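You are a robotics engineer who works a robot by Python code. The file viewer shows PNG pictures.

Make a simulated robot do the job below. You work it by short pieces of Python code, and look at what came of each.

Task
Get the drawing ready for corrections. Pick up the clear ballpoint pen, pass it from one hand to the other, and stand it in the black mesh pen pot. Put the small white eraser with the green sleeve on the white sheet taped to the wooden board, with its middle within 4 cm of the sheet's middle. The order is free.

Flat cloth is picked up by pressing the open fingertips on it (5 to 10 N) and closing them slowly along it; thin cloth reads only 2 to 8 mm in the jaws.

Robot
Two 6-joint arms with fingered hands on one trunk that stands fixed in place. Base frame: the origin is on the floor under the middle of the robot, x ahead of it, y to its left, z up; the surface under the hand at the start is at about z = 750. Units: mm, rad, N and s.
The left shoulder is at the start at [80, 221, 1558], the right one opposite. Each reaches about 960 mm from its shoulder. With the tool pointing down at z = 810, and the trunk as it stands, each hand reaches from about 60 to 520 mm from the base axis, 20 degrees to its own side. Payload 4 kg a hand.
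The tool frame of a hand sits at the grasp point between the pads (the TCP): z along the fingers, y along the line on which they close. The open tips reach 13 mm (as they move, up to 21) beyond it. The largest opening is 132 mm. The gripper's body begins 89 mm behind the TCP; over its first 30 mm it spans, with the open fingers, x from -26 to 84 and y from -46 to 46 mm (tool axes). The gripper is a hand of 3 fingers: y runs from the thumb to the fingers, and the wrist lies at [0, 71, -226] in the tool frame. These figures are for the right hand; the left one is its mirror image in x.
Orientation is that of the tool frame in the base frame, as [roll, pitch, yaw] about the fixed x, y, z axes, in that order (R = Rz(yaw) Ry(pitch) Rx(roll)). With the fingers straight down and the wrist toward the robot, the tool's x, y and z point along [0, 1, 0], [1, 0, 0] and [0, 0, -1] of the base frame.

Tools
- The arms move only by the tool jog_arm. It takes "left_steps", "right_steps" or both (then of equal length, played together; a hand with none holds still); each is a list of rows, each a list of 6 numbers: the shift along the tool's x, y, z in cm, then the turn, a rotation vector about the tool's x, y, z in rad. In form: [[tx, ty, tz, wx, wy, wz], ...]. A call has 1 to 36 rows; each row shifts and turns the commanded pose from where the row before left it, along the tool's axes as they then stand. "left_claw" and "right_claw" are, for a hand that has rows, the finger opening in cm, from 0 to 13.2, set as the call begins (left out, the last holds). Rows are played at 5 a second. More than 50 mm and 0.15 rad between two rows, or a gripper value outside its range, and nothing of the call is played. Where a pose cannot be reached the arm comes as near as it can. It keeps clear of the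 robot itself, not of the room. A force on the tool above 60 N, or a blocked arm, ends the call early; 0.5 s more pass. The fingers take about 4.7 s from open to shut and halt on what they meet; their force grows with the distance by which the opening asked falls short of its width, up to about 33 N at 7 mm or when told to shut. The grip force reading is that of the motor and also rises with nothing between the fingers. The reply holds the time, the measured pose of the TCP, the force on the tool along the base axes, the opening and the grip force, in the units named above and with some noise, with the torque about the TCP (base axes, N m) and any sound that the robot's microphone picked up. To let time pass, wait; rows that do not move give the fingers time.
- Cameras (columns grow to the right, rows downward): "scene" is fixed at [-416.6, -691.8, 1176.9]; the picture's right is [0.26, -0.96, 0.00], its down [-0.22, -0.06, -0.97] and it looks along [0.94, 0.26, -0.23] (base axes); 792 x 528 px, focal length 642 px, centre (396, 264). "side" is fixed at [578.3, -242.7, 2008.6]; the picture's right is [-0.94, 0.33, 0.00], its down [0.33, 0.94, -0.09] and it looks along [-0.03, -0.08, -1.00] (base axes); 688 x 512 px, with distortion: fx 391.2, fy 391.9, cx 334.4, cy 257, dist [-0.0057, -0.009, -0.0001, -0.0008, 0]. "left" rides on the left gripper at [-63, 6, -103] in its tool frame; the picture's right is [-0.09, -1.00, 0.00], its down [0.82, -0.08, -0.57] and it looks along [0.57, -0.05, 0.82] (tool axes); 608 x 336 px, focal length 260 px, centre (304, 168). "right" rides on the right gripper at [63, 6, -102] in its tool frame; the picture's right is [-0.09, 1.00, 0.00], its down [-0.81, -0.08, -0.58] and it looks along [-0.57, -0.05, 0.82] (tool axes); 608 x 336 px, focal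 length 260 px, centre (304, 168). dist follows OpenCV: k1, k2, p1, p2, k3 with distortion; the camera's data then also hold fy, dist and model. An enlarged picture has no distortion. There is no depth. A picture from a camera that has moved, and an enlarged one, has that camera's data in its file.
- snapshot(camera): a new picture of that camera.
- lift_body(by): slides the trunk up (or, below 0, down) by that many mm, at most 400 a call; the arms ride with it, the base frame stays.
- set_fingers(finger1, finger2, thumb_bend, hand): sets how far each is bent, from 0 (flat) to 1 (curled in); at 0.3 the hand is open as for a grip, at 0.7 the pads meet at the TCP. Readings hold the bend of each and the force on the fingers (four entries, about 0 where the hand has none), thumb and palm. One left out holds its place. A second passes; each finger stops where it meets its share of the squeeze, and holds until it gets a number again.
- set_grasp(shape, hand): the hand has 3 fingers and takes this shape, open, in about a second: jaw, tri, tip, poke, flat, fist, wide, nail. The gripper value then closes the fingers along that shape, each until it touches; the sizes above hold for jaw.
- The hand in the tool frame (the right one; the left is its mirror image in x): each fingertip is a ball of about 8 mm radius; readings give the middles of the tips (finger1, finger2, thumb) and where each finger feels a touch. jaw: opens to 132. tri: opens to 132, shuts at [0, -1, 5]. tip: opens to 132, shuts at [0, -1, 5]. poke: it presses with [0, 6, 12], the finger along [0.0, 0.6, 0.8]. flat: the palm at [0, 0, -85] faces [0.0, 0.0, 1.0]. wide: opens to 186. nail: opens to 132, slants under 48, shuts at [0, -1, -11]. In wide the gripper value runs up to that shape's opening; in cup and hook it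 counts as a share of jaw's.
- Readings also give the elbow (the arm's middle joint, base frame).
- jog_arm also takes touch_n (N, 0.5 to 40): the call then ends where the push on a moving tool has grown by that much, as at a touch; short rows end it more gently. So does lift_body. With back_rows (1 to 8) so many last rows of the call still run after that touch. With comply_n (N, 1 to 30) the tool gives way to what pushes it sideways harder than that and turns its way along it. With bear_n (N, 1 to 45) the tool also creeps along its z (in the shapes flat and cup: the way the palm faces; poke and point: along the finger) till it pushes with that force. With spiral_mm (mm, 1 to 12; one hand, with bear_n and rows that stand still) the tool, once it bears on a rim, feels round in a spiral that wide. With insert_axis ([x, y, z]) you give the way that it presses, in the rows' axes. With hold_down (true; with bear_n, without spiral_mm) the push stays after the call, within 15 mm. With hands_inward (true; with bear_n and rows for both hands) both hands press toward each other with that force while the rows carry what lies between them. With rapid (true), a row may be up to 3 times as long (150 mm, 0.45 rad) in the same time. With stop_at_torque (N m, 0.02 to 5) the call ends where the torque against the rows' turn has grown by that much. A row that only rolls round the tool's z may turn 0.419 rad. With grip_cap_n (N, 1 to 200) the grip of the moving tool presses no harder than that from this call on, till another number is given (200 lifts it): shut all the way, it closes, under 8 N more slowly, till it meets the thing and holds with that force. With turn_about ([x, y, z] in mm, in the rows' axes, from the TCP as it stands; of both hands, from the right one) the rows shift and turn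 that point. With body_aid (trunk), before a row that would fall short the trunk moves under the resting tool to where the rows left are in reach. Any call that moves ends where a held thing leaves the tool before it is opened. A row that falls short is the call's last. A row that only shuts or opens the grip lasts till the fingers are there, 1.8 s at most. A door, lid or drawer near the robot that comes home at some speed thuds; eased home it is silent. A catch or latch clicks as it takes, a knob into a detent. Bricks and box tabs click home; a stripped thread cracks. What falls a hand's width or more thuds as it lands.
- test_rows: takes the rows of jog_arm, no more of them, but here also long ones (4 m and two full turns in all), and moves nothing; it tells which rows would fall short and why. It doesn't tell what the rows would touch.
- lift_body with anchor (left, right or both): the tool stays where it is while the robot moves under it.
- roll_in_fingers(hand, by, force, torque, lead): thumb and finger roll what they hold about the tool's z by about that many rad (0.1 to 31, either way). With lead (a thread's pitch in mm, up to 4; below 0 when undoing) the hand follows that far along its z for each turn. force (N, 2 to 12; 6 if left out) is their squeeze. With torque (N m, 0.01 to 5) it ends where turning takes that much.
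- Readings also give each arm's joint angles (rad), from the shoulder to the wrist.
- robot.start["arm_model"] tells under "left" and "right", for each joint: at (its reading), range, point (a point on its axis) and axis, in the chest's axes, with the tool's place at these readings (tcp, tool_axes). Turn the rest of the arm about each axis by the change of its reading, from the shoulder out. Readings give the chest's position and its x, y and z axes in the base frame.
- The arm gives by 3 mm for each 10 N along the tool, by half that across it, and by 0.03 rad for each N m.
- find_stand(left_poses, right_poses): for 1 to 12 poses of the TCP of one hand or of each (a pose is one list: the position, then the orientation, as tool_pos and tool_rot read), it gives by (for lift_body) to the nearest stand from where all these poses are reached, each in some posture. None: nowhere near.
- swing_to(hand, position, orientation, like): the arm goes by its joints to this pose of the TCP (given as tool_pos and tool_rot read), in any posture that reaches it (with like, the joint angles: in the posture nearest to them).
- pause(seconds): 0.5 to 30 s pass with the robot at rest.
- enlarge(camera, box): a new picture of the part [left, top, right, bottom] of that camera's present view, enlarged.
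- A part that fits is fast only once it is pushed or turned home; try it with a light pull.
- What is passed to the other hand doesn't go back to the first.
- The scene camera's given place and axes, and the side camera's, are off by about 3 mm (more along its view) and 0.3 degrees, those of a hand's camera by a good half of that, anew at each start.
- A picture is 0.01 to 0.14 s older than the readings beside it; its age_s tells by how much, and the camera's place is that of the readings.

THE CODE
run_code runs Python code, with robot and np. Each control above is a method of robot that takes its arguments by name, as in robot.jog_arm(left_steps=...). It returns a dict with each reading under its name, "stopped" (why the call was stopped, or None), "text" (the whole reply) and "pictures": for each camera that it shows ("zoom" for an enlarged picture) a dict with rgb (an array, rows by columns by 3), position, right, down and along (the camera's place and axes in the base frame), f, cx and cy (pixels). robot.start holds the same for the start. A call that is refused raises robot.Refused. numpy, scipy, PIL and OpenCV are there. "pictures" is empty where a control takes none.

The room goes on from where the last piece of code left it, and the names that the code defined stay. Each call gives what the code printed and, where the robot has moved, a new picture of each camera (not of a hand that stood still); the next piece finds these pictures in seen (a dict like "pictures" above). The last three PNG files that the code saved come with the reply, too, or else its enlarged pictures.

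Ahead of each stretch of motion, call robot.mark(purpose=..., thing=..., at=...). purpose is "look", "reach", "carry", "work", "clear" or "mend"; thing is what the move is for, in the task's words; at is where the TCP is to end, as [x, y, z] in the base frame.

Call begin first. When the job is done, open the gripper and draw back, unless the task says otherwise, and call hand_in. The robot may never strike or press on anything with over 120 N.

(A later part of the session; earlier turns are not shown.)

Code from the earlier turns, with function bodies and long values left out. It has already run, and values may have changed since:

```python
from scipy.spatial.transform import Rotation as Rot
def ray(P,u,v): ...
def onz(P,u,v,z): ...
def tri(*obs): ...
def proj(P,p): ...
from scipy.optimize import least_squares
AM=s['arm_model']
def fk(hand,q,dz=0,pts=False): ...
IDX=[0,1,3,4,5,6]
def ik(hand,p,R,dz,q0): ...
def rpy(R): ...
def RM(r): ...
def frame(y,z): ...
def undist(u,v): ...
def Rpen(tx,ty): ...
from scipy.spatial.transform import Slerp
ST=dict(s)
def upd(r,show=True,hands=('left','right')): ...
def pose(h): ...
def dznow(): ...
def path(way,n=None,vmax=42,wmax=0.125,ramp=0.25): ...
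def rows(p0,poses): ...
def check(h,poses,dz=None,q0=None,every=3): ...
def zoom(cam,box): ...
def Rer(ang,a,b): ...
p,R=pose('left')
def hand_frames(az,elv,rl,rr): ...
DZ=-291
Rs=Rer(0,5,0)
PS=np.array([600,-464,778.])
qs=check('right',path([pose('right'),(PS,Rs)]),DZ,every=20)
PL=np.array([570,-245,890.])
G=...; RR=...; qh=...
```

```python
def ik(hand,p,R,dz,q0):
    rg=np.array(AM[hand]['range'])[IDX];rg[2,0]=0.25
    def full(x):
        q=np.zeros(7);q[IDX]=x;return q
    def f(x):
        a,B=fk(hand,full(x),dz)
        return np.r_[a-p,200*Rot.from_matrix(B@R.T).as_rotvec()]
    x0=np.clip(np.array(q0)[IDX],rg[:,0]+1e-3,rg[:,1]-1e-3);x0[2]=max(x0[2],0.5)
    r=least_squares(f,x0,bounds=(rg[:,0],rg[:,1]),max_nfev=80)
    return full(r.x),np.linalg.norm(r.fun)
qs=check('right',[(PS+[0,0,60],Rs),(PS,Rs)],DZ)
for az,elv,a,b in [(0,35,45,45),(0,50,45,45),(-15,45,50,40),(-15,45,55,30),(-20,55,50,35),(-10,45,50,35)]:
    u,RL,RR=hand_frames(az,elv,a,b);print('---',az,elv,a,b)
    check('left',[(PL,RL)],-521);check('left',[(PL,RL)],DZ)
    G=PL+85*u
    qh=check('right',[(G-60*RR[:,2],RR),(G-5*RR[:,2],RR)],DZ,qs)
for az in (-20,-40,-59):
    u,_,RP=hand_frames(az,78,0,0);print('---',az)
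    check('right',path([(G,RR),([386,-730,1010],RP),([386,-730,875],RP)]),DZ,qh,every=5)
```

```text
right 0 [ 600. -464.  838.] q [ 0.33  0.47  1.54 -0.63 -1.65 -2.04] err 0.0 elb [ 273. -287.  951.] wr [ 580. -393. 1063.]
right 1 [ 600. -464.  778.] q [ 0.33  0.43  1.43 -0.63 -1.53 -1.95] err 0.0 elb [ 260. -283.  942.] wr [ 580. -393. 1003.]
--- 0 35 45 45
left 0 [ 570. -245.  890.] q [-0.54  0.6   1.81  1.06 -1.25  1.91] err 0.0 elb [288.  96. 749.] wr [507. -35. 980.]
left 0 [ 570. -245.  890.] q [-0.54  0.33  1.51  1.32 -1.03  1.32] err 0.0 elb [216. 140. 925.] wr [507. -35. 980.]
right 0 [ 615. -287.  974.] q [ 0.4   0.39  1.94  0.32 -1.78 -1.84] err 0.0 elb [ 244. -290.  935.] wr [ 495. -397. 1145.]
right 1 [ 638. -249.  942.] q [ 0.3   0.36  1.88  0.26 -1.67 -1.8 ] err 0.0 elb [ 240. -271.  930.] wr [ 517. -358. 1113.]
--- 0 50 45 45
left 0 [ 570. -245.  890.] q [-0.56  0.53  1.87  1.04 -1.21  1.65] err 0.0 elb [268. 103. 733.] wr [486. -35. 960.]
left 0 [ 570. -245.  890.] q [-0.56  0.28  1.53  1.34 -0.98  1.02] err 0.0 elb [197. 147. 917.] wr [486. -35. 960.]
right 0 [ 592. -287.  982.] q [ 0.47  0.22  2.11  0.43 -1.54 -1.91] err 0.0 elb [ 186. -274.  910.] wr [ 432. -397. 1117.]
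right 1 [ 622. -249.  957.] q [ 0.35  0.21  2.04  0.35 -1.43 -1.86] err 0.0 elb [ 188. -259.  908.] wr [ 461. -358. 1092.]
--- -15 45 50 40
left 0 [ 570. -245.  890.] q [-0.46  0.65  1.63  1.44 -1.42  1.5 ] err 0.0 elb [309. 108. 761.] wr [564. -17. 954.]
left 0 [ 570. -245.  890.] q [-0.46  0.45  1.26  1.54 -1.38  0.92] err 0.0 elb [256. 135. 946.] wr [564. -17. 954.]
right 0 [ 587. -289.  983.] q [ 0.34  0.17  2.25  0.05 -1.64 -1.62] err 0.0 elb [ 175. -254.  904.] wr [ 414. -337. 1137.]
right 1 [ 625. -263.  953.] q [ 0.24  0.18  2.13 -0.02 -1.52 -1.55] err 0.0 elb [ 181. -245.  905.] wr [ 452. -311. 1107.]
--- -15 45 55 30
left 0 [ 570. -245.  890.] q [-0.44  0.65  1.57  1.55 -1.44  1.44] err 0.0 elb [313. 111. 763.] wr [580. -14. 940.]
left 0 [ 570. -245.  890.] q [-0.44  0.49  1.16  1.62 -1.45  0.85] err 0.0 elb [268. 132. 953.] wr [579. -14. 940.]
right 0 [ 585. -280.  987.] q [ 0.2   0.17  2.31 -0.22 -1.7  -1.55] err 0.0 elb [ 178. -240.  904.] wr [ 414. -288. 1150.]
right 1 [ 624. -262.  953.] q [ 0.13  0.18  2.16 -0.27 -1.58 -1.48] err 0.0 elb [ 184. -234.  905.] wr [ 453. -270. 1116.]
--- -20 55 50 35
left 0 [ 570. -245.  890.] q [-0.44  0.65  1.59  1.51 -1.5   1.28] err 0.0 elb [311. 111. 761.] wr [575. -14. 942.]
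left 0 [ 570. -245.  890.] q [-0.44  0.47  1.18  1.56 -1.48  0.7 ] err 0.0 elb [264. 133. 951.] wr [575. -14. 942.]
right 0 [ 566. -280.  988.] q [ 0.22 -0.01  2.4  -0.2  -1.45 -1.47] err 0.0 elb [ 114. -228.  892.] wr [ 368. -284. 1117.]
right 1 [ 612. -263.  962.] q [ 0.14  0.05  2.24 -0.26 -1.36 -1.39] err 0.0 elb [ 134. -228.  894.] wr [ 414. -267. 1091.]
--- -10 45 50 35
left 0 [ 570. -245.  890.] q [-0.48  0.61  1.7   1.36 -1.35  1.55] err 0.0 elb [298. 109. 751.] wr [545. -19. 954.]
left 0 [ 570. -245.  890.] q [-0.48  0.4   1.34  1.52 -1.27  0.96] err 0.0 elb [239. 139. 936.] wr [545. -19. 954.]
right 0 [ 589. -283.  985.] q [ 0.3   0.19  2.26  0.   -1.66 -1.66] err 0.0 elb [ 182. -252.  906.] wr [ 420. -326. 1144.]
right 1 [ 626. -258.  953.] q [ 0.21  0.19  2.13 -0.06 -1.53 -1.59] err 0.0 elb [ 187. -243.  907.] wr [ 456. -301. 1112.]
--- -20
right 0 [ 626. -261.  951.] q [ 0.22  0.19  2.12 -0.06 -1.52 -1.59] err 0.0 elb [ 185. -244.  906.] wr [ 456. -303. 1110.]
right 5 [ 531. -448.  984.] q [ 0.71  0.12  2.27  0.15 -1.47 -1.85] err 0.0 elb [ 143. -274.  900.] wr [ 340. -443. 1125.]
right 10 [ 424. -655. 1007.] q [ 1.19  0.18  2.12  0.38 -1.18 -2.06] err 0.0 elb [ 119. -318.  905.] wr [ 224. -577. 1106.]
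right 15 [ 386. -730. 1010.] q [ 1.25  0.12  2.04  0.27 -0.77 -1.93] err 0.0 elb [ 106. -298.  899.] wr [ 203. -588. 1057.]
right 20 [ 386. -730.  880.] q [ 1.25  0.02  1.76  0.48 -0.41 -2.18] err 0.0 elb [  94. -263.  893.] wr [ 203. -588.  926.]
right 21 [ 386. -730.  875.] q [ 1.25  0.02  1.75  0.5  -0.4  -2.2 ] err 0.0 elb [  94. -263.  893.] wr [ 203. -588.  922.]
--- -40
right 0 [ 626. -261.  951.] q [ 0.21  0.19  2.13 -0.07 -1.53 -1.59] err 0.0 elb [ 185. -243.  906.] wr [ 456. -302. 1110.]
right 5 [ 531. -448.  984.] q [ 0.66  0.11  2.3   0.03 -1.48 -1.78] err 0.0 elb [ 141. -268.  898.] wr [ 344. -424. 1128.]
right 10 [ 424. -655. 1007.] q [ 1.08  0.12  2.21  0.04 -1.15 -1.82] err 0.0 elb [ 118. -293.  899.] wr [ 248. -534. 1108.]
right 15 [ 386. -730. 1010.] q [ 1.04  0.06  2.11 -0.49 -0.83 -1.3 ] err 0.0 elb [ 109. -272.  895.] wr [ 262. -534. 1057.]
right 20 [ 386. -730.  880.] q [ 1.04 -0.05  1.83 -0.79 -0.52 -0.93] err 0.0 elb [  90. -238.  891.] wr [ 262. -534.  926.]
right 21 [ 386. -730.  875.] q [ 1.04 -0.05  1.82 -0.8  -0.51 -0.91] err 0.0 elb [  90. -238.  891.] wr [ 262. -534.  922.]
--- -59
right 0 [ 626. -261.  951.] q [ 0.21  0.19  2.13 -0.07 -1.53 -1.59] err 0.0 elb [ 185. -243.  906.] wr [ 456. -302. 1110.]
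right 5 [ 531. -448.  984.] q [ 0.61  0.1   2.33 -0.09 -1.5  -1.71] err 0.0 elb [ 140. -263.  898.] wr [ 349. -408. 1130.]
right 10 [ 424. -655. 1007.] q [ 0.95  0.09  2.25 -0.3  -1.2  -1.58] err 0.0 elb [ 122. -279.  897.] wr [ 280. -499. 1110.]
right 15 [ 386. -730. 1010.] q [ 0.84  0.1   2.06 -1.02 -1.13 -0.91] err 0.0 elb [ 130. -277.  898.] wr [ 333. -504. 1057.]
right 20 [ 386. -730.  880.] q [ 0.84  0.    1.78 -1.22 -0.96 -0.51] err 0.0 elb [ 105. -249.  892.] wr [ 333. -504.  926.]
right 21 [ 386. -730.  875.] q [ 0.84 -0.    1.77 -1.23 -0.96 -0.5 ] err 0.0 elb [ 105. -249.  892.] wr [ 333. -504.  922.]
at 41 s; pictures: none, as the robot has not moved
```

```python
u,RL,RR=hand_frames(0,40,45,45)
robot.mark(purpose='carry',thing='clear ballpoint pen',at=[float(x) for x in PL])
p,R=pose('left');Rm=Slerp([0,1],Rot.from_matrix([R,RL]))(0.15).as_matrix()
pl=path([(p,R),(p+[-2,10,32],Rm),(PL,RL)],n=16,ramp=0.35)
pr=path([pose('right'),([577,-775,835],Rer(7,7,0))],n=16,ramp=0.35)
qr=check('right',pr,every=20);ql=check('left',pl,every=5)
check('right',pr[-1:],DZ,qr)
rl,rr=rows(pose('left'),pl),rows(pose('right'),pr)
t=robot.test_rows(left_steps=rl,right_steps=rr)['text'];print(t)
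if 'fall short' not in t:
    r=upd(robot.jog_arm(left_steps=rl,right_steps=rr))
    if r['stopped'] is None and r['left_finger forces'][4]>1:
        r=upd(robot.lift_body(by=230,anchor='both'))
    L3=zoom('left',[200,0,400,230])
```

```text
right 0 [ 557. -846.  833.] q [ 0.92  1.33  0.56 -0.2  -1.21 -2.63] err 0.0 elb [ 307. -516.  985.] wr [ 512. -783. 1057.]
right 15 [ 577. -775.  835.] q [ 0.81  1.15  0.95 -0.31 -1.46 -2.53] err 0.0 elb [ 325. -480.  918.] wr [ 541. -708. 1059.]
left 0 [ 580. -364.  778.] q [-0.8   1.3   0.47  0.5  -1.27  2.28] err 0.0 elb [338. -45. 973.] wr [ 577. -291. 1003.]
left 5 [ 576. -340.  831.] q [-0.76  0.99  1.19  0.58 -1.42  2.27] err 0.0 elb [322. -10. 864.] wr [ 541. -217. 1030.]
left 10 [ 571. -281.  883.] q [-0.63  0.71  1.71  0.85 -1.32  2.03] err 0.0 elb [300.  59. 777.] wr [ 505.  -92. 1009.]
left 15 [ 570. -245.  890.] q [-0.55  0.58  1.84  1.05 -1.24  1.82] err 0.0 elb [281.  98. 744.] wr [500. -35. 974.]
right 0 [ 577. -775.  835.] q [ 0.81  0.96  0.66 -0.37 -1.   -2.36] err 0.0 elb [ 305. -459. 1082.] wr [ 541. -708. 1059.]
every row is in reach
left fingertips at the last pose, as now bent (base frame): [[576.0, -233.0, 900.0], [557.0, -234.0, 885.0], [558.0, -244.0, 903.0]]
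right fingertips at the last pose, as now bent (base frame): [[564.0, -758.0, 829.0], [588.0, -758.0, 832.0], [580.0, -793.0, 831.0]]
t 45.7 stopped None chest [3.1, -1.8, 1035.9]
left {'tool_pos': [570.0, -244.0, 888.8], 'tool_rot': [-2.356, 0.695, -3.141], 'ft_force': [0.1, 1.0, -0.1], 'wrist_torque': [0.01, 0.0, -0.02], 'width': 3.0, 'finger_force': 5.1, 'shape': 'nail', 'bend': [0.76, 0.76, 0.54], 'finger forces': [1.5, 1.6, 0.1, 0.0, 2.7, 0.1], 'fingertips': [[-11.7, 5.5, -10.0], [11.5, 3.5, -11.4], [-0.5, -13.1, -13.1]], 'touch': [[-12.5, -0.8, -3.9], [10.9, -2.8, -5.4], [-0.1, -8.7, -8.4]], 'joint angles': [-0.546, 0.572, 0.0, 1.855, 1.051, -1.243, 1.838], 'elbow': [278.4, 99.6, 741.9]}
right {'tool_pos': [577.2, -774.6, 836.7], 'tool_rot': [3.138, 0.127, -3.021], 'ft_force': [0.2, -0.2, -0.7], 'wrist_torque': [-0.02, 0.04, 0.0], 'width': 18.0, 'finger_force': 8.2, 'shape': 'jaw', 'bend': [0.64, 0.65, 0.65], 'finger forces': [4.1, 3.5, 0.0, 0.0, 7.6, 0.0], 'fingertips': [[11.7, 18.4, 4.7], [-12.1, 15.7, 4.9], [0.2, -17.0, 3.7]], 'touch': [[12.0, 12.4, 5.1], [-10.5, 10.0, 5.3], [-1.4, -11.2, 4.2]], 'joint angles': [0.815, 1.138, 0.0, 0.997, -0.305, -1.489, -2.539], 'elbow': [325.7, -479.3, 913.8]}
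{"left joints allow a turn about the tool's z of": [1.222, -0.873], "right joints allow a turn about the tool's z of": [0.873, -0.349]}
t 49.4 stopped None chest [3.0, -4.0, 1263.8]
left {'tool_pos': [569.7, -244.2, 887.0], 'tool_rot': [-2.356, 0.695, -3.141], 'ft_force': [-0.9, 0.6, -0.6], 'wrist_torque': [0.02, 0.02, -0.02], 'width': 3.0, 'finger_force': 5.1, 'shape': 'nail', 'bend': [0.76, 0.76, 0.54], 'finger forces': [1.5, 1.6, 0.0, 0.0, 2.6, 0.0], 'fingertips': [[-11.7, 5.5, -10.0], [11.5, 3.5, -11.4], [-0.5, -13.1, -13.1]], 'touch': [[-11.5, -1.8, -4.8], [10.9, -1.7, -4.3], [0.6, -7.7, -7.2]], 'joint angles': [-0.546, 0.305, 0.0, 1.539, 1.314, -1.014, 1.239], 'elbow': [208.3, 141.7, 916.9]}
right {'tool_pos': [577.1, -773.9, 835.0], 'tool_rot': [-3.14, 0.127, -3.019], 'ft_force': [-0.1, 0.2, 0.4], 'wrist_torque': [-0.01, 0.02, 0.0], 'width': 18.0, 'finger_force': 8.1, 'shape': 'jaw', 'bend': [0.64, 0.65, 0.65], 'finger forces': [4.0, 3.6, 0.0, 0.0, 7.6, 0.0], 'fingertips': [[11.7, 18.4, 4.7], [-12.1, 15.7, 4.9], [0.2, -17.0, 3.7]], 'touch': [[11.7, 11.9, 5.1], [-10.8, 10.2, 4.7], [-0.8, -11.4, 3.7]], 'joint angles': [0.813, 0.923, 0.0, 0.74, -0.36, -1.042, -2.377], 'elbow': [299.6, -455.5, 1068.6]}
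{}
at 49 s; pictures: scene, right, left, side, 095_zoom.png
```

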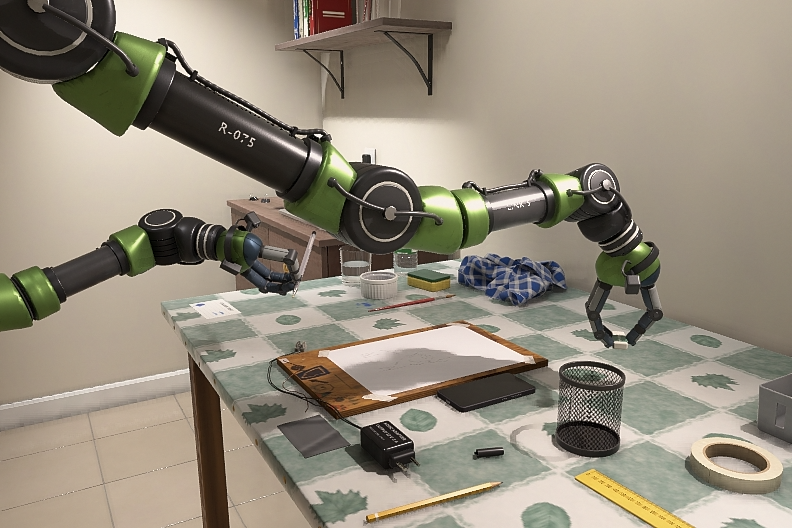

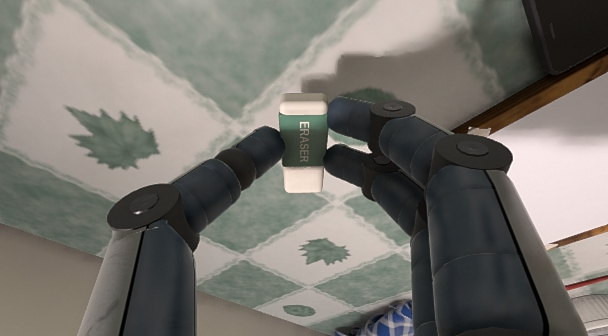

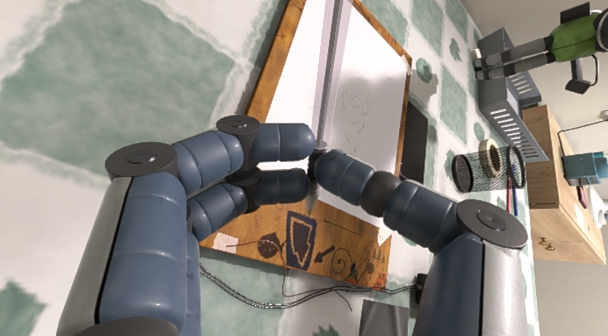

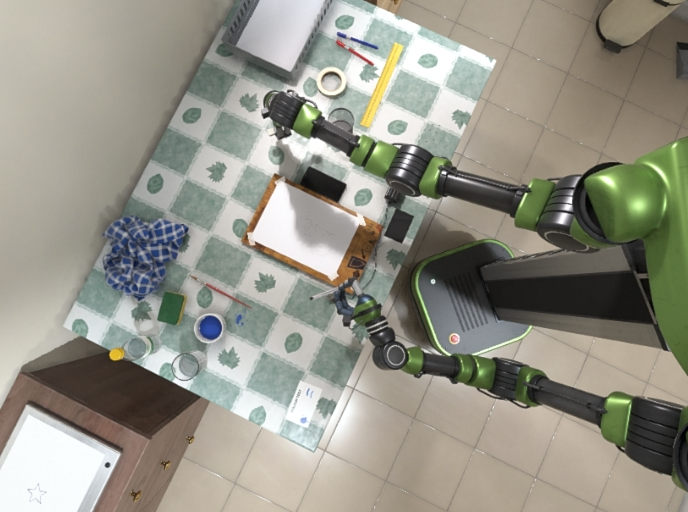

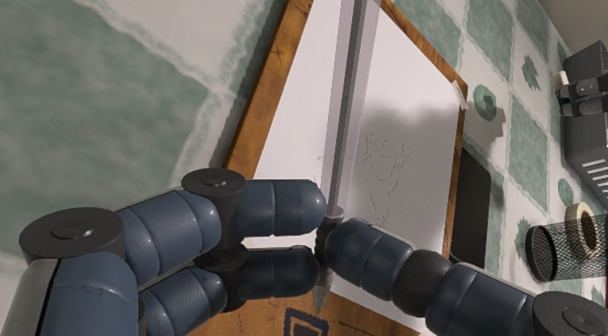

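```python
H1=zoom('scene',[235,220,355,300]);H2=zoom('side',[300,265,380,325]);PLH=pose('left')
Rs=Rer(0,7,0);PS=np.array([599,-462,779.])
robot.mark(purpose='carry',thing='small white eraser with the green sleeve',at=[float(x) for x in PS])
pr=path([pose('right'),([597,-490,822],Rs),(PS+[0,0,10],Rs)],vmax=34,ramp=0.3)
rr=rows(pose('right'),pr)
t=robot.test_rows(right_steps=rr)['text'];print(t)
if 'fall short' not in t:
    r=upd(robot.jog_arm(right_steps=rr),hands=('right',))
    if r['stopped'] is None:
        p,R=pose('right')
        r=upd(robot.jog_arm(right_steps=rows((p,R),[(np.array([p[0],p[1],z]),R) for z in (786,783,781,780,779,778.2,777.5)]),touch_n=2.5))
H3=zoom('scene',[385,320,475,380])
```

```text
every row is in reach
right fingertips at the last pose, as now bent (base frame): [[588.0, -445.0, 783.0], [612.0, -447.0, 786.0], [600.0, -480.0, 786.0]]
t 53.4 stopped None chest [3.7, -0.9, 1263.6]
right {'tool_pos': [601.1, -464.2, 789.3], 'tool_rot': [3.137, 0.12, 3.14], 'ft_force': [-0.5, -0.2, -0.4], 'wrist_torque': [0.01, -0.03, 0.0], 'width': 18.0, 'finger_force': 7.9, 'shape': 'jaw', 'bend': [0.64, 0.65, 0.65], 'finger forces': [3.8, 3.6, 0.0, 0.0, 7.6, 0.1], 'fingertips': [[11.7, 18.4, 4.7], [-12.1, 15.7, 4.9], [0.2, -17.0, 3.7]], 'touch': [[12.0, 12.1, 5.7], [-11.3, 9.9, 4.6], [-0.4, -10.8, 4.2]], 'joint angles': [0.335, 0.414, 0.0, 1.503, -0.611, -1.548, -1.962], 'elbow': [253.4, -284.5, 937.6]}
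{"right joints allow a turn about the tool's z of": [0.873, -0.873]}
t 55.0 stopped None chest [3.7, -0.9, 1263.6]
left {'tool_pos': [571.2, -245.0, 887.7], 'tool_rot': [-2.356, 0.695, -3.141], 'ft_force': [1.3, 0.3, -0.1], 'wrist_torque': [-0.02, -0.02, -0.02], 'width': 3.0, 'finger_force': 5.1, 'shape': 'nail', 'bend': [0.76, 0.76, 0.54], 'finger forces': [1.6, 1.6, 0.1, 0.0, 2.5, 0.0], 'fingertips': [[-11.7, 5.5, -10.0], [11.5, 3.5, -11.4], [-0.5, -13.1, -13.1]], 'touch': [[-11.9, -1.6, -4.7], [11.0, -1.9, -4.7], [-0.2, -7.7, -8.0]], 'joint angles': [-0.548, 0.307, 0.0, 1.538, 1.312, -1.014, 1.243], 'elbow': [207.3, 143.5, 916.7]}
right {'tool_pos': [600.3, -461.7, 778.6], 'tool_rot': [3.137, 0.12, 3.14], 'ft_force': [-1.2, 0.0, 0.4], 'wrist_torque': [-0.03, 0.01, 0.01], 'width': 18.0, 'finger_force': 8.3, 'shape': 'jaw', 'bend': [0.64, 0.65, 0.65], 'finger forces': [4.0, 3.6, 0.0, 0.0, 7.6, 0.0], 'fingertips': [[11.7, 18.4, 4.7], [-12.1, 15.7, 4.9], [0.2, -17.0, 3.7]], 'touch': [[12.0, 11.6, 5.3], [-11.2, 10.1, 5.7], [-1.2, -9.9, 4.2]], 'joint angles': [0.335, 0.405, 0.0, 1.484, -0.613, -1.527, -1.946], 'elbow': [254.2, -282.1, 933.2]}
{"right joints allow a turn about the tool's z of": [0.873, -0.873]}
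at 55 s; pictures: scene, right, side, 097_zoom.png, 098_zoom.png, 102_zoom.png
```

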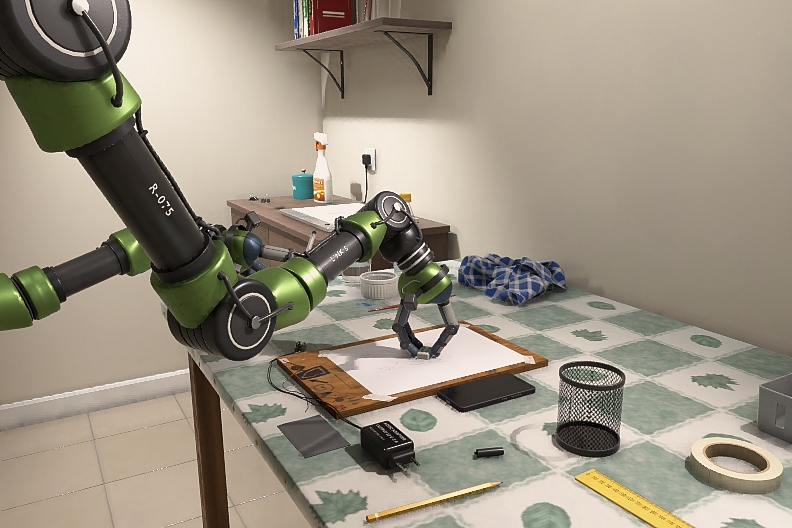

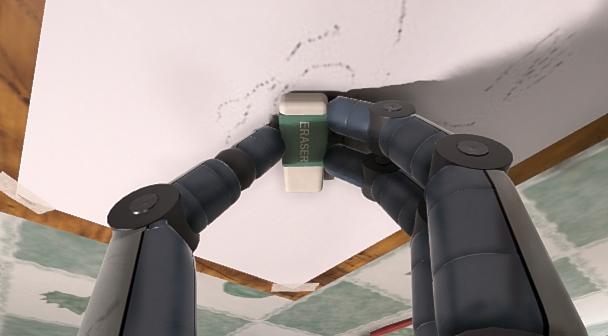

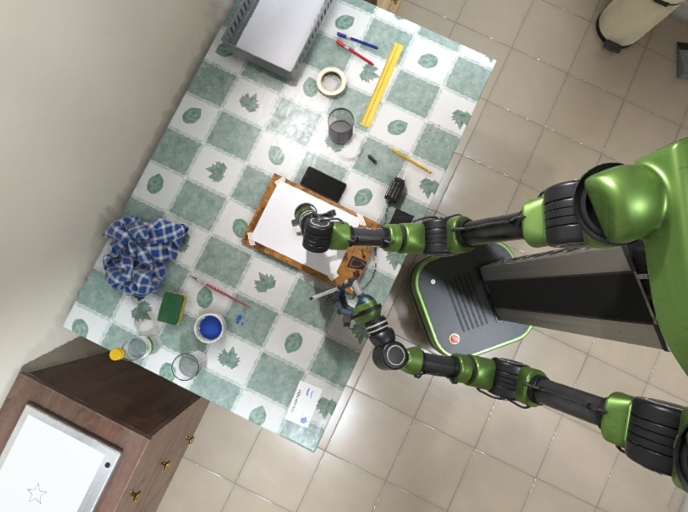

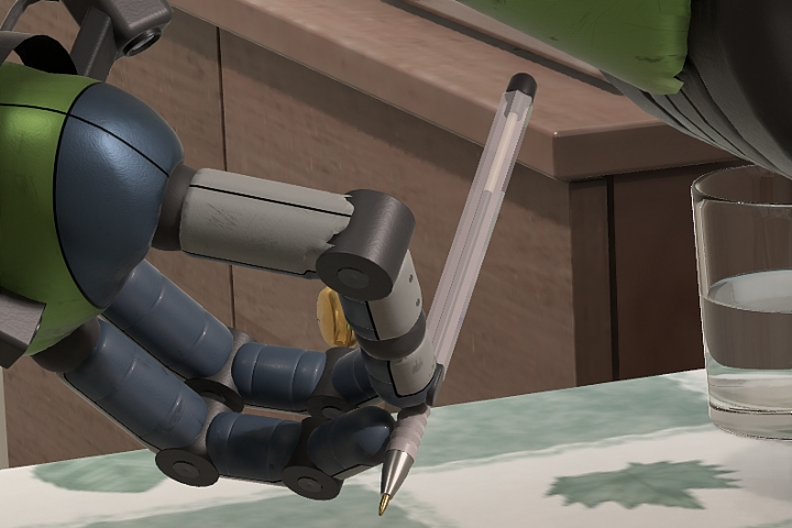

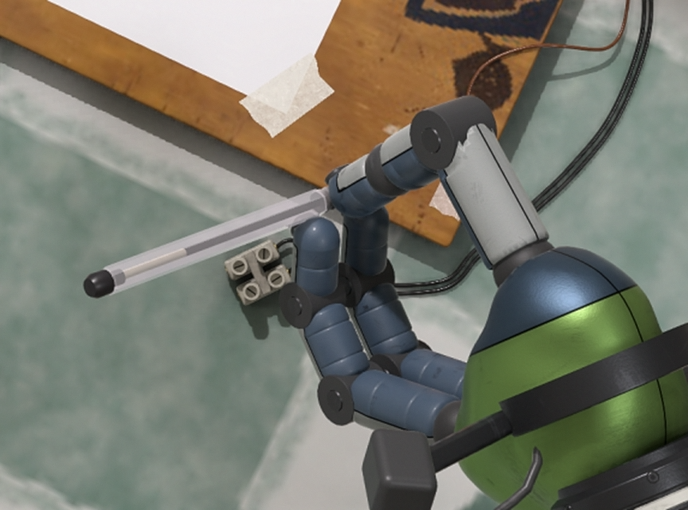

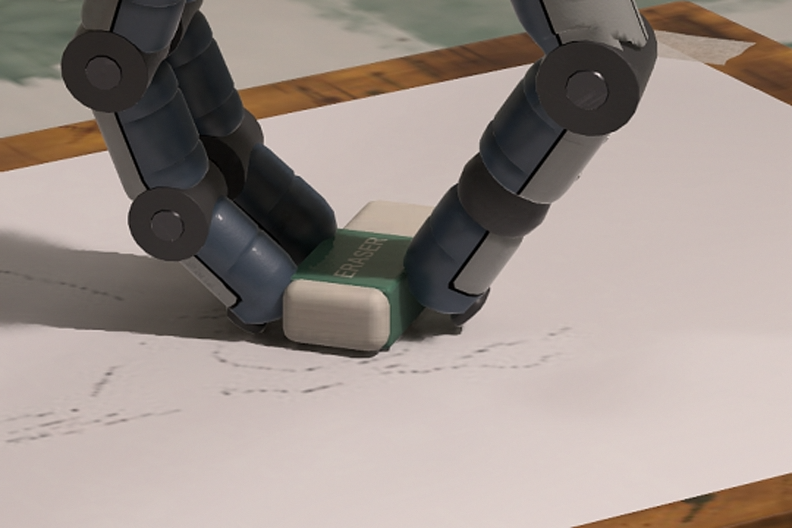

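```python
p,R=PLH
for t in ST['left_fingertips']:
    w=p+R@t;print(w,proj(H1,w),proj(H2,w))
e=tri((H1,521,86),(H2,99,284));print('plug',e,R.T@(e[0]-p))
c=p+R@[0,-5.3,-5.3];print('pen at grip',c,proj(H1,c),proj(H2,c))
p,R=pose('right')
for t in ST['right_fingertips']:
    w=p+R@t;print(w,proj(H3,w))
```

```text
[ 576.643 -233.235  896.935] [376.984 371.594] [310.127 244.898]
[ 557.285 -233.67   883.924] [349.407 438.344] [363.741 224.24 ]
[ 558.22  -244.203  901.549] [385.878 374.398] [351.584 195.191]
plug (array([ 643.89 , -246.022,  961.523]), [2.0, 2.0]) [-104.705   -8.199   -5.557]
pen at grip [ 564.9   -244.201  892.757] [397.756 400.896] [332.313 202.034]
[ 589.266 -443.261  772.617] [228.168 288.684]
[ 612.916 -445.998  775.255] [270.428 235.37 ]
[ 600.527 -478.683  774.825] [418.418 275.197]
at 55 s; pictures: none, as the robot has not moved
```

```python
p,R=PLH
e=tri((H1,503,87),(H2,95,288));plugL=R.T@(e[0]-p);print(e,plugL)
gripL=np.array([0,-5.3,-5.3])
p,R=pose('left')
uu=R@(plugL-gripL);uu/=np.linalg.norm(uu)
G=p+R@gripL+85*uu
zR=RR[:,2]-uu*(uu@RR[:,2]);zR/=np.linalg.norm(zR)
RH=np.c_[-uu,np.cross(zR,-uu),zR];print(G,uu,RH)
robot.mark(purpose='clear',thing='small white eraser with the green sleeve',at=[600,-460,820])
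r=upd(robot.jog_arm(right_steps=[[0]*6],right_claw=3.2),hands=('right',))
robot.mark(purpose='reach',thing='clear ballpoint pen',at=[float(x) for x in G-5*zR])
p,R=pose('right');sl=Slerp([0,1],Rot.from_matrix([R,RH]))
pr=path([(p,R),(p+[0,0,36],R),([604,-350,955],sl(0.8).as_matrix()),(G-42*zR,RH)],vmax=34,ramp=0.28)
check('right',pr,every=6)
rr=rows((p,R),pr)
t=robot.test_rows(right_steps=rr+rows(pr[-1],[(G-5*zR,RH)]))['text'];print(t)
if 'fall short' not in t:
    r=upd(robot.jog_arm(right_steps=rr))
    J1=zoom('scene',[260,195,380,300]);J2=zoom('side',[285,255,365,315]);J3=zoom('right',[150,0,470,220])
```

```text
(array([ 644.561, -243.044,  961.097]), [0.4, 0.4]) [-104.948   -5.558   -7.128]
[ 630.909 -244.064  948.798] [0.759 0.011 0.651] [[-0.759 -0.466  0.454]
 [-0.011  0.707  0.707]
 [-0.651  0.532 -0.542]]
t 56.3 stopped None chest [3.6, -0.9, 1263.6]
right {'tool_pos': [600.2, -461.8, 778.4], 'tool_rot': [3.137, 0.12, 3.14], 'ft_force': [0.3, -0.2, 0.1], 'mean force': [-0.18, -0.14, 0.52], 'wrist_torque': [0.0, 0.04, 0.01], 'width': 31.7, 'finger_force': 0.1, 'shape': 'jaw', 'bend': [0.59, 0.61, 0.61], 'finger forces': [0.2, 0.0, 0.0, 0.0, 0.1, 0.0], 'fingertips': [[12.2, 26.0, 4.6], [-12.1, 24.2, 5.4], [-0.3, -25.4, 3.7]], 'joint angles': [0.335, 0.405, 0.0, 1.484, -0.613, -1.525, -1.946], 'elbow': [254.2, -282.1, 933.2]}
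{"right joints allow a turn about the tool's z of": [0.873, -0.873]}
right 0 [ 600. -462.  783.] q [ 0.33  0.42  1.47 -0.61 -1.53 -1.95] err 0.0 elb [ 255. -282.  936.] wr [ 573. -392. 1007.]
right 6 [ 602. -411.  914.] q [ 0.45  0.44  1.83 -0.11 -1.76 -2.07] err 0.0 elb [ 253. -304.  940.] wr [ 510. -429. 1131.]
right 12 [ 611. -278.  971.] q [ 0.4   0.33  2.01  0.33 -1.7  -1.86] err 0.0 elb [ 225. -281.  922.] wr [ 476. -386. 1133.]
right 13 [ 612. -274.  972.] q [ 0.39  0.33  2.01  0.34 -1.69 -1.85] err 0.0 elb [ 224. -280.  921.] wr [ 476. -383. 1131.]
every row is in reach
right fingertips at the last pose, as now bent (base frame): [[609.0, -226.0, 953.0], [629.0, -227.0, 968.0], [642.0, -263.0, 935.0]]
t 59.5 stopped None chest [3.5, -0.8, 1263.6]
left {'tool_pos': [571.2, -245.0, 887.7], 'tool_rot': [-2.356, 0.695, -3.141], 'ft_force': [-0.7, -0.8, -0.9], 'wrist_torque': [0.01, 0.05, 0.02], 'width': 3.0, 'finger_force': 5.1, 'shape': 'nail', 'bend': [0.76, 0.76, 0.54], 'finger forces': [1.5, 1.7, 0.1, 0.0, 2.5, 0.0], 'fingertips': [[-11.7, 5.5, -10.0], [11.5, 3.5, -11.4], [-0.5, -13.1, -13.1]], 'touch': [[-11.8, -1.0, -5.0], [11.1, -1.3, -4.6], [0.4, -8.1, -6.9]], 'joint angles': [-0.548, 0.307, 0.0, 1.538, 1.312, -1.014, 1.241], 'elbow': [207.3, 143.5, 916.7]}
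right {'tool_pos': [610.3, -274.2, 971.1], 'tool_rot': [2.374, 0.705, -3.123], 'ft_force': [0.8, -0.1, 0.7], 'wrist_torque': [-0.04, -0.01, -0.01], 'width': 31.3, 'finger_force': 0.0, 'shape': 'jaw', 'bend': [0.6, 0.61, 0.61], 'finger forces': [0.1, 0.0, 0.1, 0.0, 0.0, 0.0], 'fingertips': [[12.0, 24.0, 5.7], [-12.1, 24.2, 5.4], [-0.3, -25.4, 3.7]], 'joint angles': [0.389, 0.321, 0.0, 2.03, 0.328, -1.7, -1.85], 'elbow': [221.6, -280.2, 920.1]}
{"right joints allow a turn about the tool's z of": [0.349, -1.047]}
at 60 s; pictures: scene, right, side, 107_zoom.png, 108_zoom.png, 109_zoom.png
```

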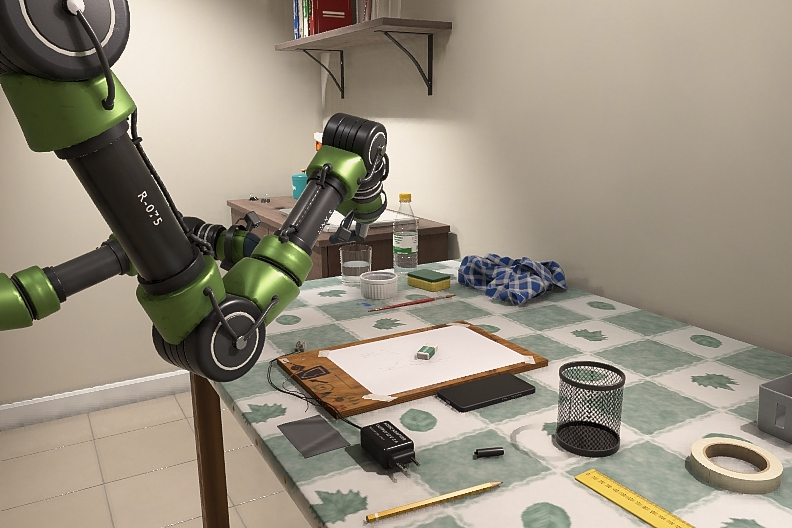

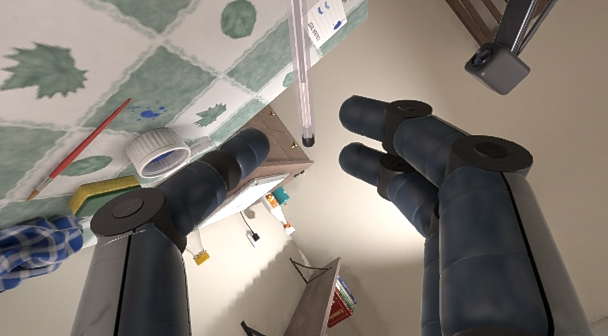

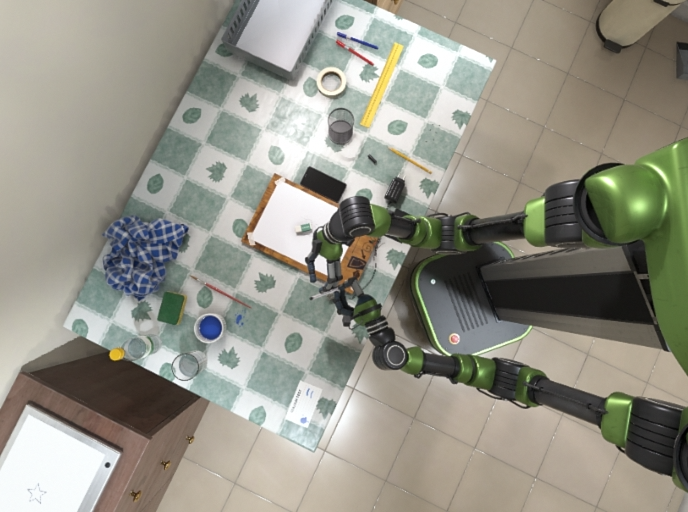

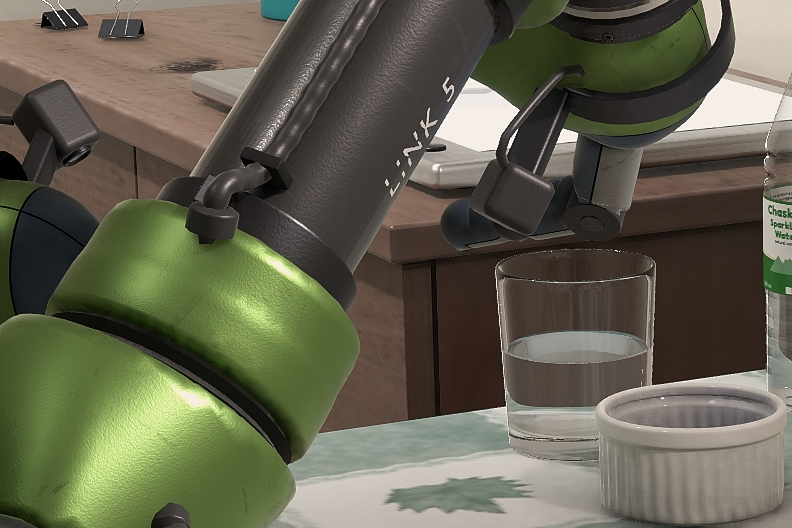

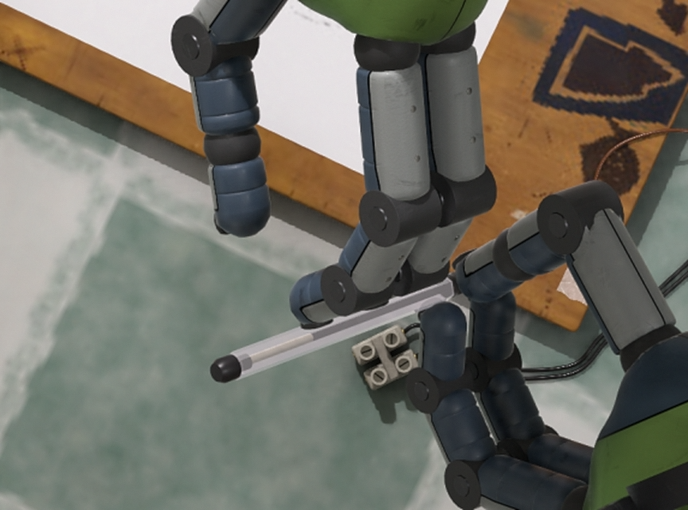

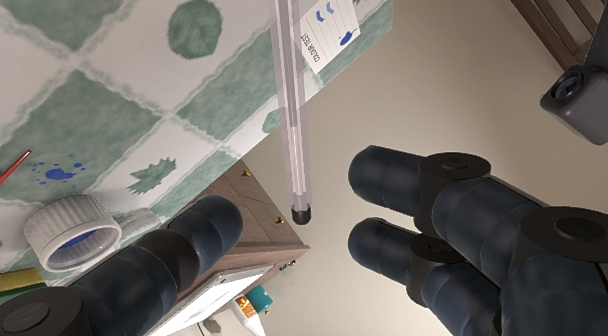

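```python
p,R=pose('right')
for t in ST['right_fingertips']:
    w=p+R@t;print(w,proj(J2,w),proj(J3,w),8*J3['f']/np.linalg.norm(w-J3['position']),8*J2['f']/np.linalg.norm(w-J2['position']))
e=tri((J2,225,369),(J3,301,214));print(e,R.T@(e[0]-p))
pl_,Rl_=pose('left');print('pred',R.T@(pl_+Rl_@plugL-p),R.T@(pl_+Rl_@gripL-p))
for t in ST['left_fingertips']:
    w=pl_+Rl_@t;print(proj(J2,w))
J4=zoom('side',[298,268,348,305]);J5=zoom('right',[215,75,395,190]);J6=zoom('left',[250,0,608,200])
```

```text
[ 592.627 -253.297  972.893] [368.533 287.66 ] [376.119 183.241] 26.30683198067673 25.68607812211554
[ 610.75  -253.024  988.78 ] [311.975 307.981] [375.084 251.434] 23.962909937475093 26.07557072332106
[ 623.974 -289.657  955.833] [237.839 212.061] [217.554 235.504] 25.016581248912235 25.224815497488006
(array([ 643.37 , -243.881,  958.244]), [0.6, 0.6]) [-17.28   -0.561  43.35 ]
pred [-21.632   0.098  42.649] [83.331  0.039 43.176]
[432.483 329.137]
[486.191 308.475]
[473.952 279.398]
at 60 s; pictures: 111_zoom.png, 112_zoom.png, 113_zoom.png
```

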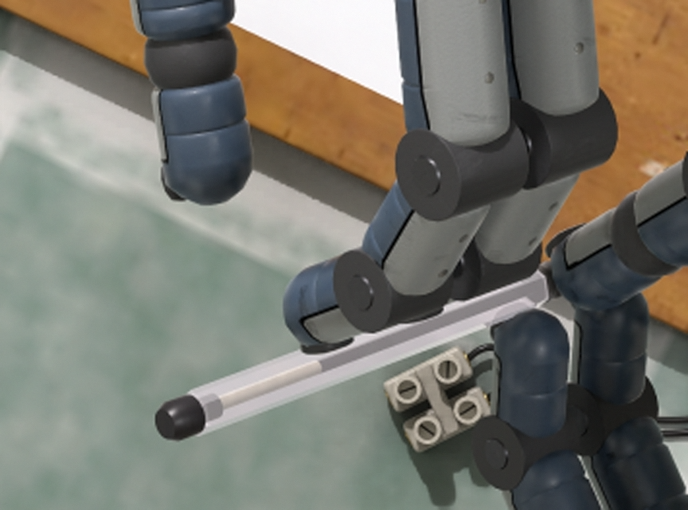

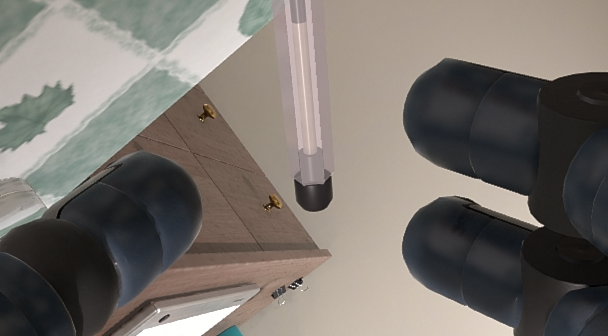

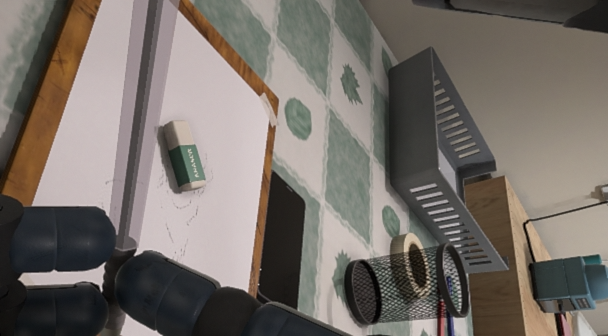

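```python
p,R=pose('right')
e=tri((J2,219.5,372.5),(J3,302,223));print(e,R.T@(e[0]-p))
rr=[[0,0.04*f,3.82*f,0,0,0] for f in (0.12,0.24,0.26,0.2,0.12,0.06)]
r=upd(robot.jog_arm(right_steps=rr,right_claw=2.4))
J4=zoom('side',[298,268,348,305]);J5=zoom('right',[200,70,410,210])
p,R=pose('right');pl_,Rl_=pose('left');print('pred',R.T@(pl_+Rl_@plugL-p),R.T@(pl_+Rl_@gripL-p))
```

```text
(array([ 645.531, -243.881,  961.222]), [0.0, 0.0]) [-20.856   0.013  42.697]
t 61.1 stopped None chest [3.4, -0.7, 1263.6]
left {'tool_pos': [571.1, -245.0, 887.8], 'tool_rot': [-2.356, 0.695, -3.141], 'ft_force': [0.5, -0.8, -0.1], 'wrist_torque': [-0.02, 0.0, -0.01], 'width': 3.0, 'finger_force': 5.5, 'shape': 'nail', 'bend': [0.76, 0.76, 0.54], 'finger forces': [1.5, 1.6, 0.0, 0.0, 2.6, 0.0], 'fingertips': [[-11.7, 5.5, -10.0], [11.5, 3.5, -11.4], [-0.5, -13.1, -13.1]], 'touch': [[-12.0, -1.3, -5.4], [10.7, -2.2, -5.0], [0.2, -8.5, -7.8]], 'joint angles': [-0.548, 0.307, 0.0, 1.538, 1.312, -1.014, 1.243], 'elbow': [207.3, 143.5, 916.7]}
right {'tool_pos': [627.9, -249.0, 950.5], 'tool_rot': [2.37, 0.713, -3.129], 'ft_force': [0.8, 0.1, -0.2], 'wrist_torque': [0.0, 0.0, -0.03], 'width': 25.1, 'finger_force': 0.1, 'shape': 'jaw', 'bend': [0.63, 0.63, 0.62], 'finger forces': [0.0, 0.0, 0.1, 0.0, 0.0, 0.1], 'fingertips': [[11.7, 20.3, 4.8], [-12.1, 20.5, 5.4], [-0.2, -21.0, 4.0]], 'joint angles': [0.319, 0.302, 0.0, 1.983, 0.288, -1.616, -1.82], 'elbow': [219.9, -267.3, 916.4]}
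{"right joints allow a turn about the tool's z of": [0.524, -1.047]}
pred [-21.164   1.277   5.755] [83.799  1.459  5.347]
at 61 s; pictures: scene, right, side, 115_zoom.png, 116_zoom.png
```

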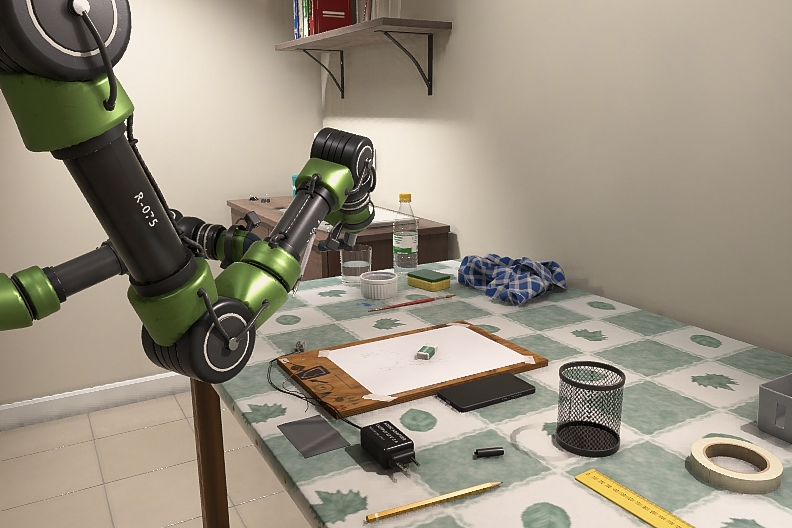

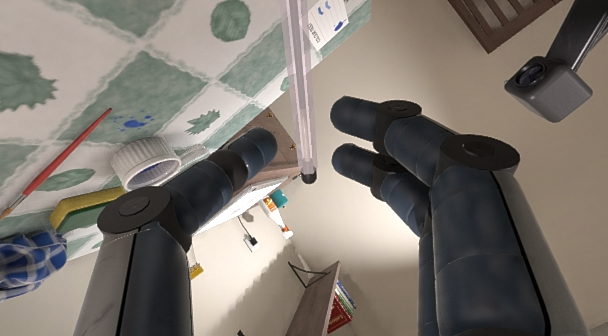

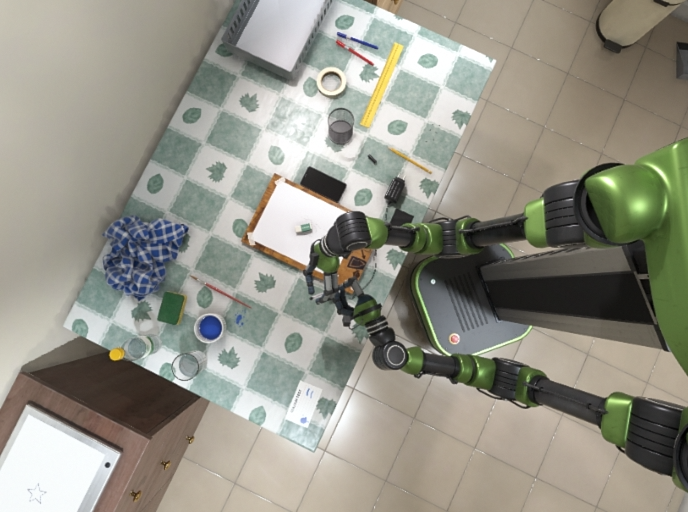

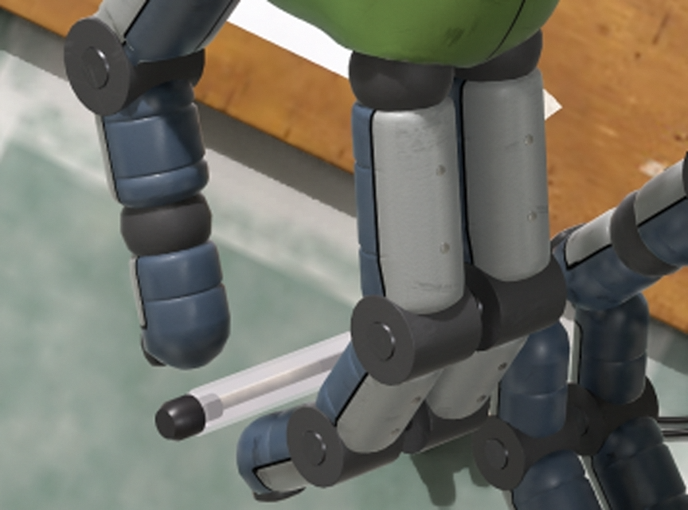

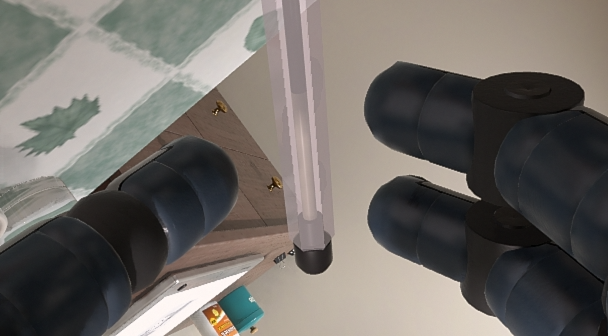

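```python
p,R=pose('right');T=[p+R@t for t in ST['right_fingertips']]
b4=np.array([np.array([280,455])-proj(J4,T[1]),np.array([186,326])-proj(J4,T[2])]);print(b4)
b5=np.array([np.array(o)-proj(J5,t) for o,t in zip([(413,107),(411,219),(193,184)],T)]);print(b5)
b4=b4.mean(0);b5=b5.mean(0)
def plane(P,a,b):
    o,d1=ray(P,*a);_,d2=ray(P,*b);n=np.cross(d1,d2);n/=np.linalg.norm(n);return R.T@n,n@(o-p)
n1,c1=plane(J4,np.array([179,418])-b4,np.array([545,285])-b4)
n2,c2=plane(J5,np.array([314,257])-b5,np.array([292,0])-b5)
for x in(-12,0,12): print(np.linalg.solve(np.array([n1,n2,[1,0,0]]),[c1,c2,x]))
```

```text
[[11.864 -8.72 ]
 [ 8.197 -3.493]]
[[ 10.527 -16.231]
 [  7.9    -7.51 ]
 [ -2.475 -13.517]]
[-12.     -0.005   6.866]
[0.    0.233 6.645]
[12.     0.47   6.423]
at 61 s; pictures: none, as the robot has not moved
```

```python
r=upd(robot.jog_arm(right_steps=[[0,0.09,0.15,0,0,0],[0]*6],right_claw=1.6),show=False)
p,R=pose('right');pl_,Rl_=pose('left');print('pred',R.T@(pl_+Rl_@plugL-p))
r=upd(robot.jog_arm(right_steps=[[0]*6]*5,right_claw=0,grip_cap_n=6))
J4=zoom('side',[298,268,348,305]);J5=zoom('right',[200,70,410,210]);J6=zoom('left',[200,0,400,230])
```

```text
pred [-21.528  -0.958   2.853]
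t 63.8 stopped None chest [3.5, -0.7, 1263.6]
left {'tool_pos': [571.2, -245.0, 887.8], 'tool_rot': [-2.356, 0.695, -3.141], 'ft_force': [-0.2, 0.1, -0.1], 'mean force': [0.15, 0.14, 0.17], 'wrist_torque': [-0.03, -0.01, -0.03], 'width': 3.0, 'finger_force': 4.8, 'shape': 'nail', 'bend': [0.76, 0.76, 0.54], 'finger forces': [1.4, 1.6, 0.0, 0.0, 2.5, 0.0], 'fingertips': [[-11.7, 5.5, -10.0], [11.5, 3.5, -11.4], [-0.5, -13.1, -13.1]], 'touch': [[-10.2, -0.8, -5.3], [10.7, -1.6, -4.9], [0.6, -8.2, -8.2]], 'joint angles': [-0.548, 0.307, 0.0, 1.538, 1.312, -1.014, 1.241], 'elbow': [207.3, 143.5, 916.7]}
right {'tool_pos': [628.0, -245.4, 950.0], 'tool_rot': [2.367, 0.711, -3.128], 'ft_force': [0.6, -0.6, -0.2], 'mean force': [0.01, 0.18, 0.13], 'wrist_torque': [-0.03, 0.04, 0.0], 'width': 2.2, 'finger_force': 5.6, 'shape': 'jaw', 'bend': [0.68, 0.68, 0.69], 'finger forces': [3.6, 3.2, 0.1, 0.0, 6.8, 0.1], 'fingertips': [[12.2, 11.0, 5.6], [-11.9, 11.3, 5.5], [-0.4, -9.9, 2.7]], 'touch': [[11.7, 5.6, 4.7], [-12.5, 4.7, 5.1], [-0.1, -4.5, 5.2]], 'joint angles': [0.314, 0.3, 0.0, 1.983, 0.284, -1.614, -1.817], 'elbow': [218.8, -261.7, 919.9]}
{"right joints allow a turn about the tool's z of": [0.524, -1.047]}
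at 64 s; pictures: scene, right, side, 120_zoom.png, 121_zoom.png, 122_zoom.png
```

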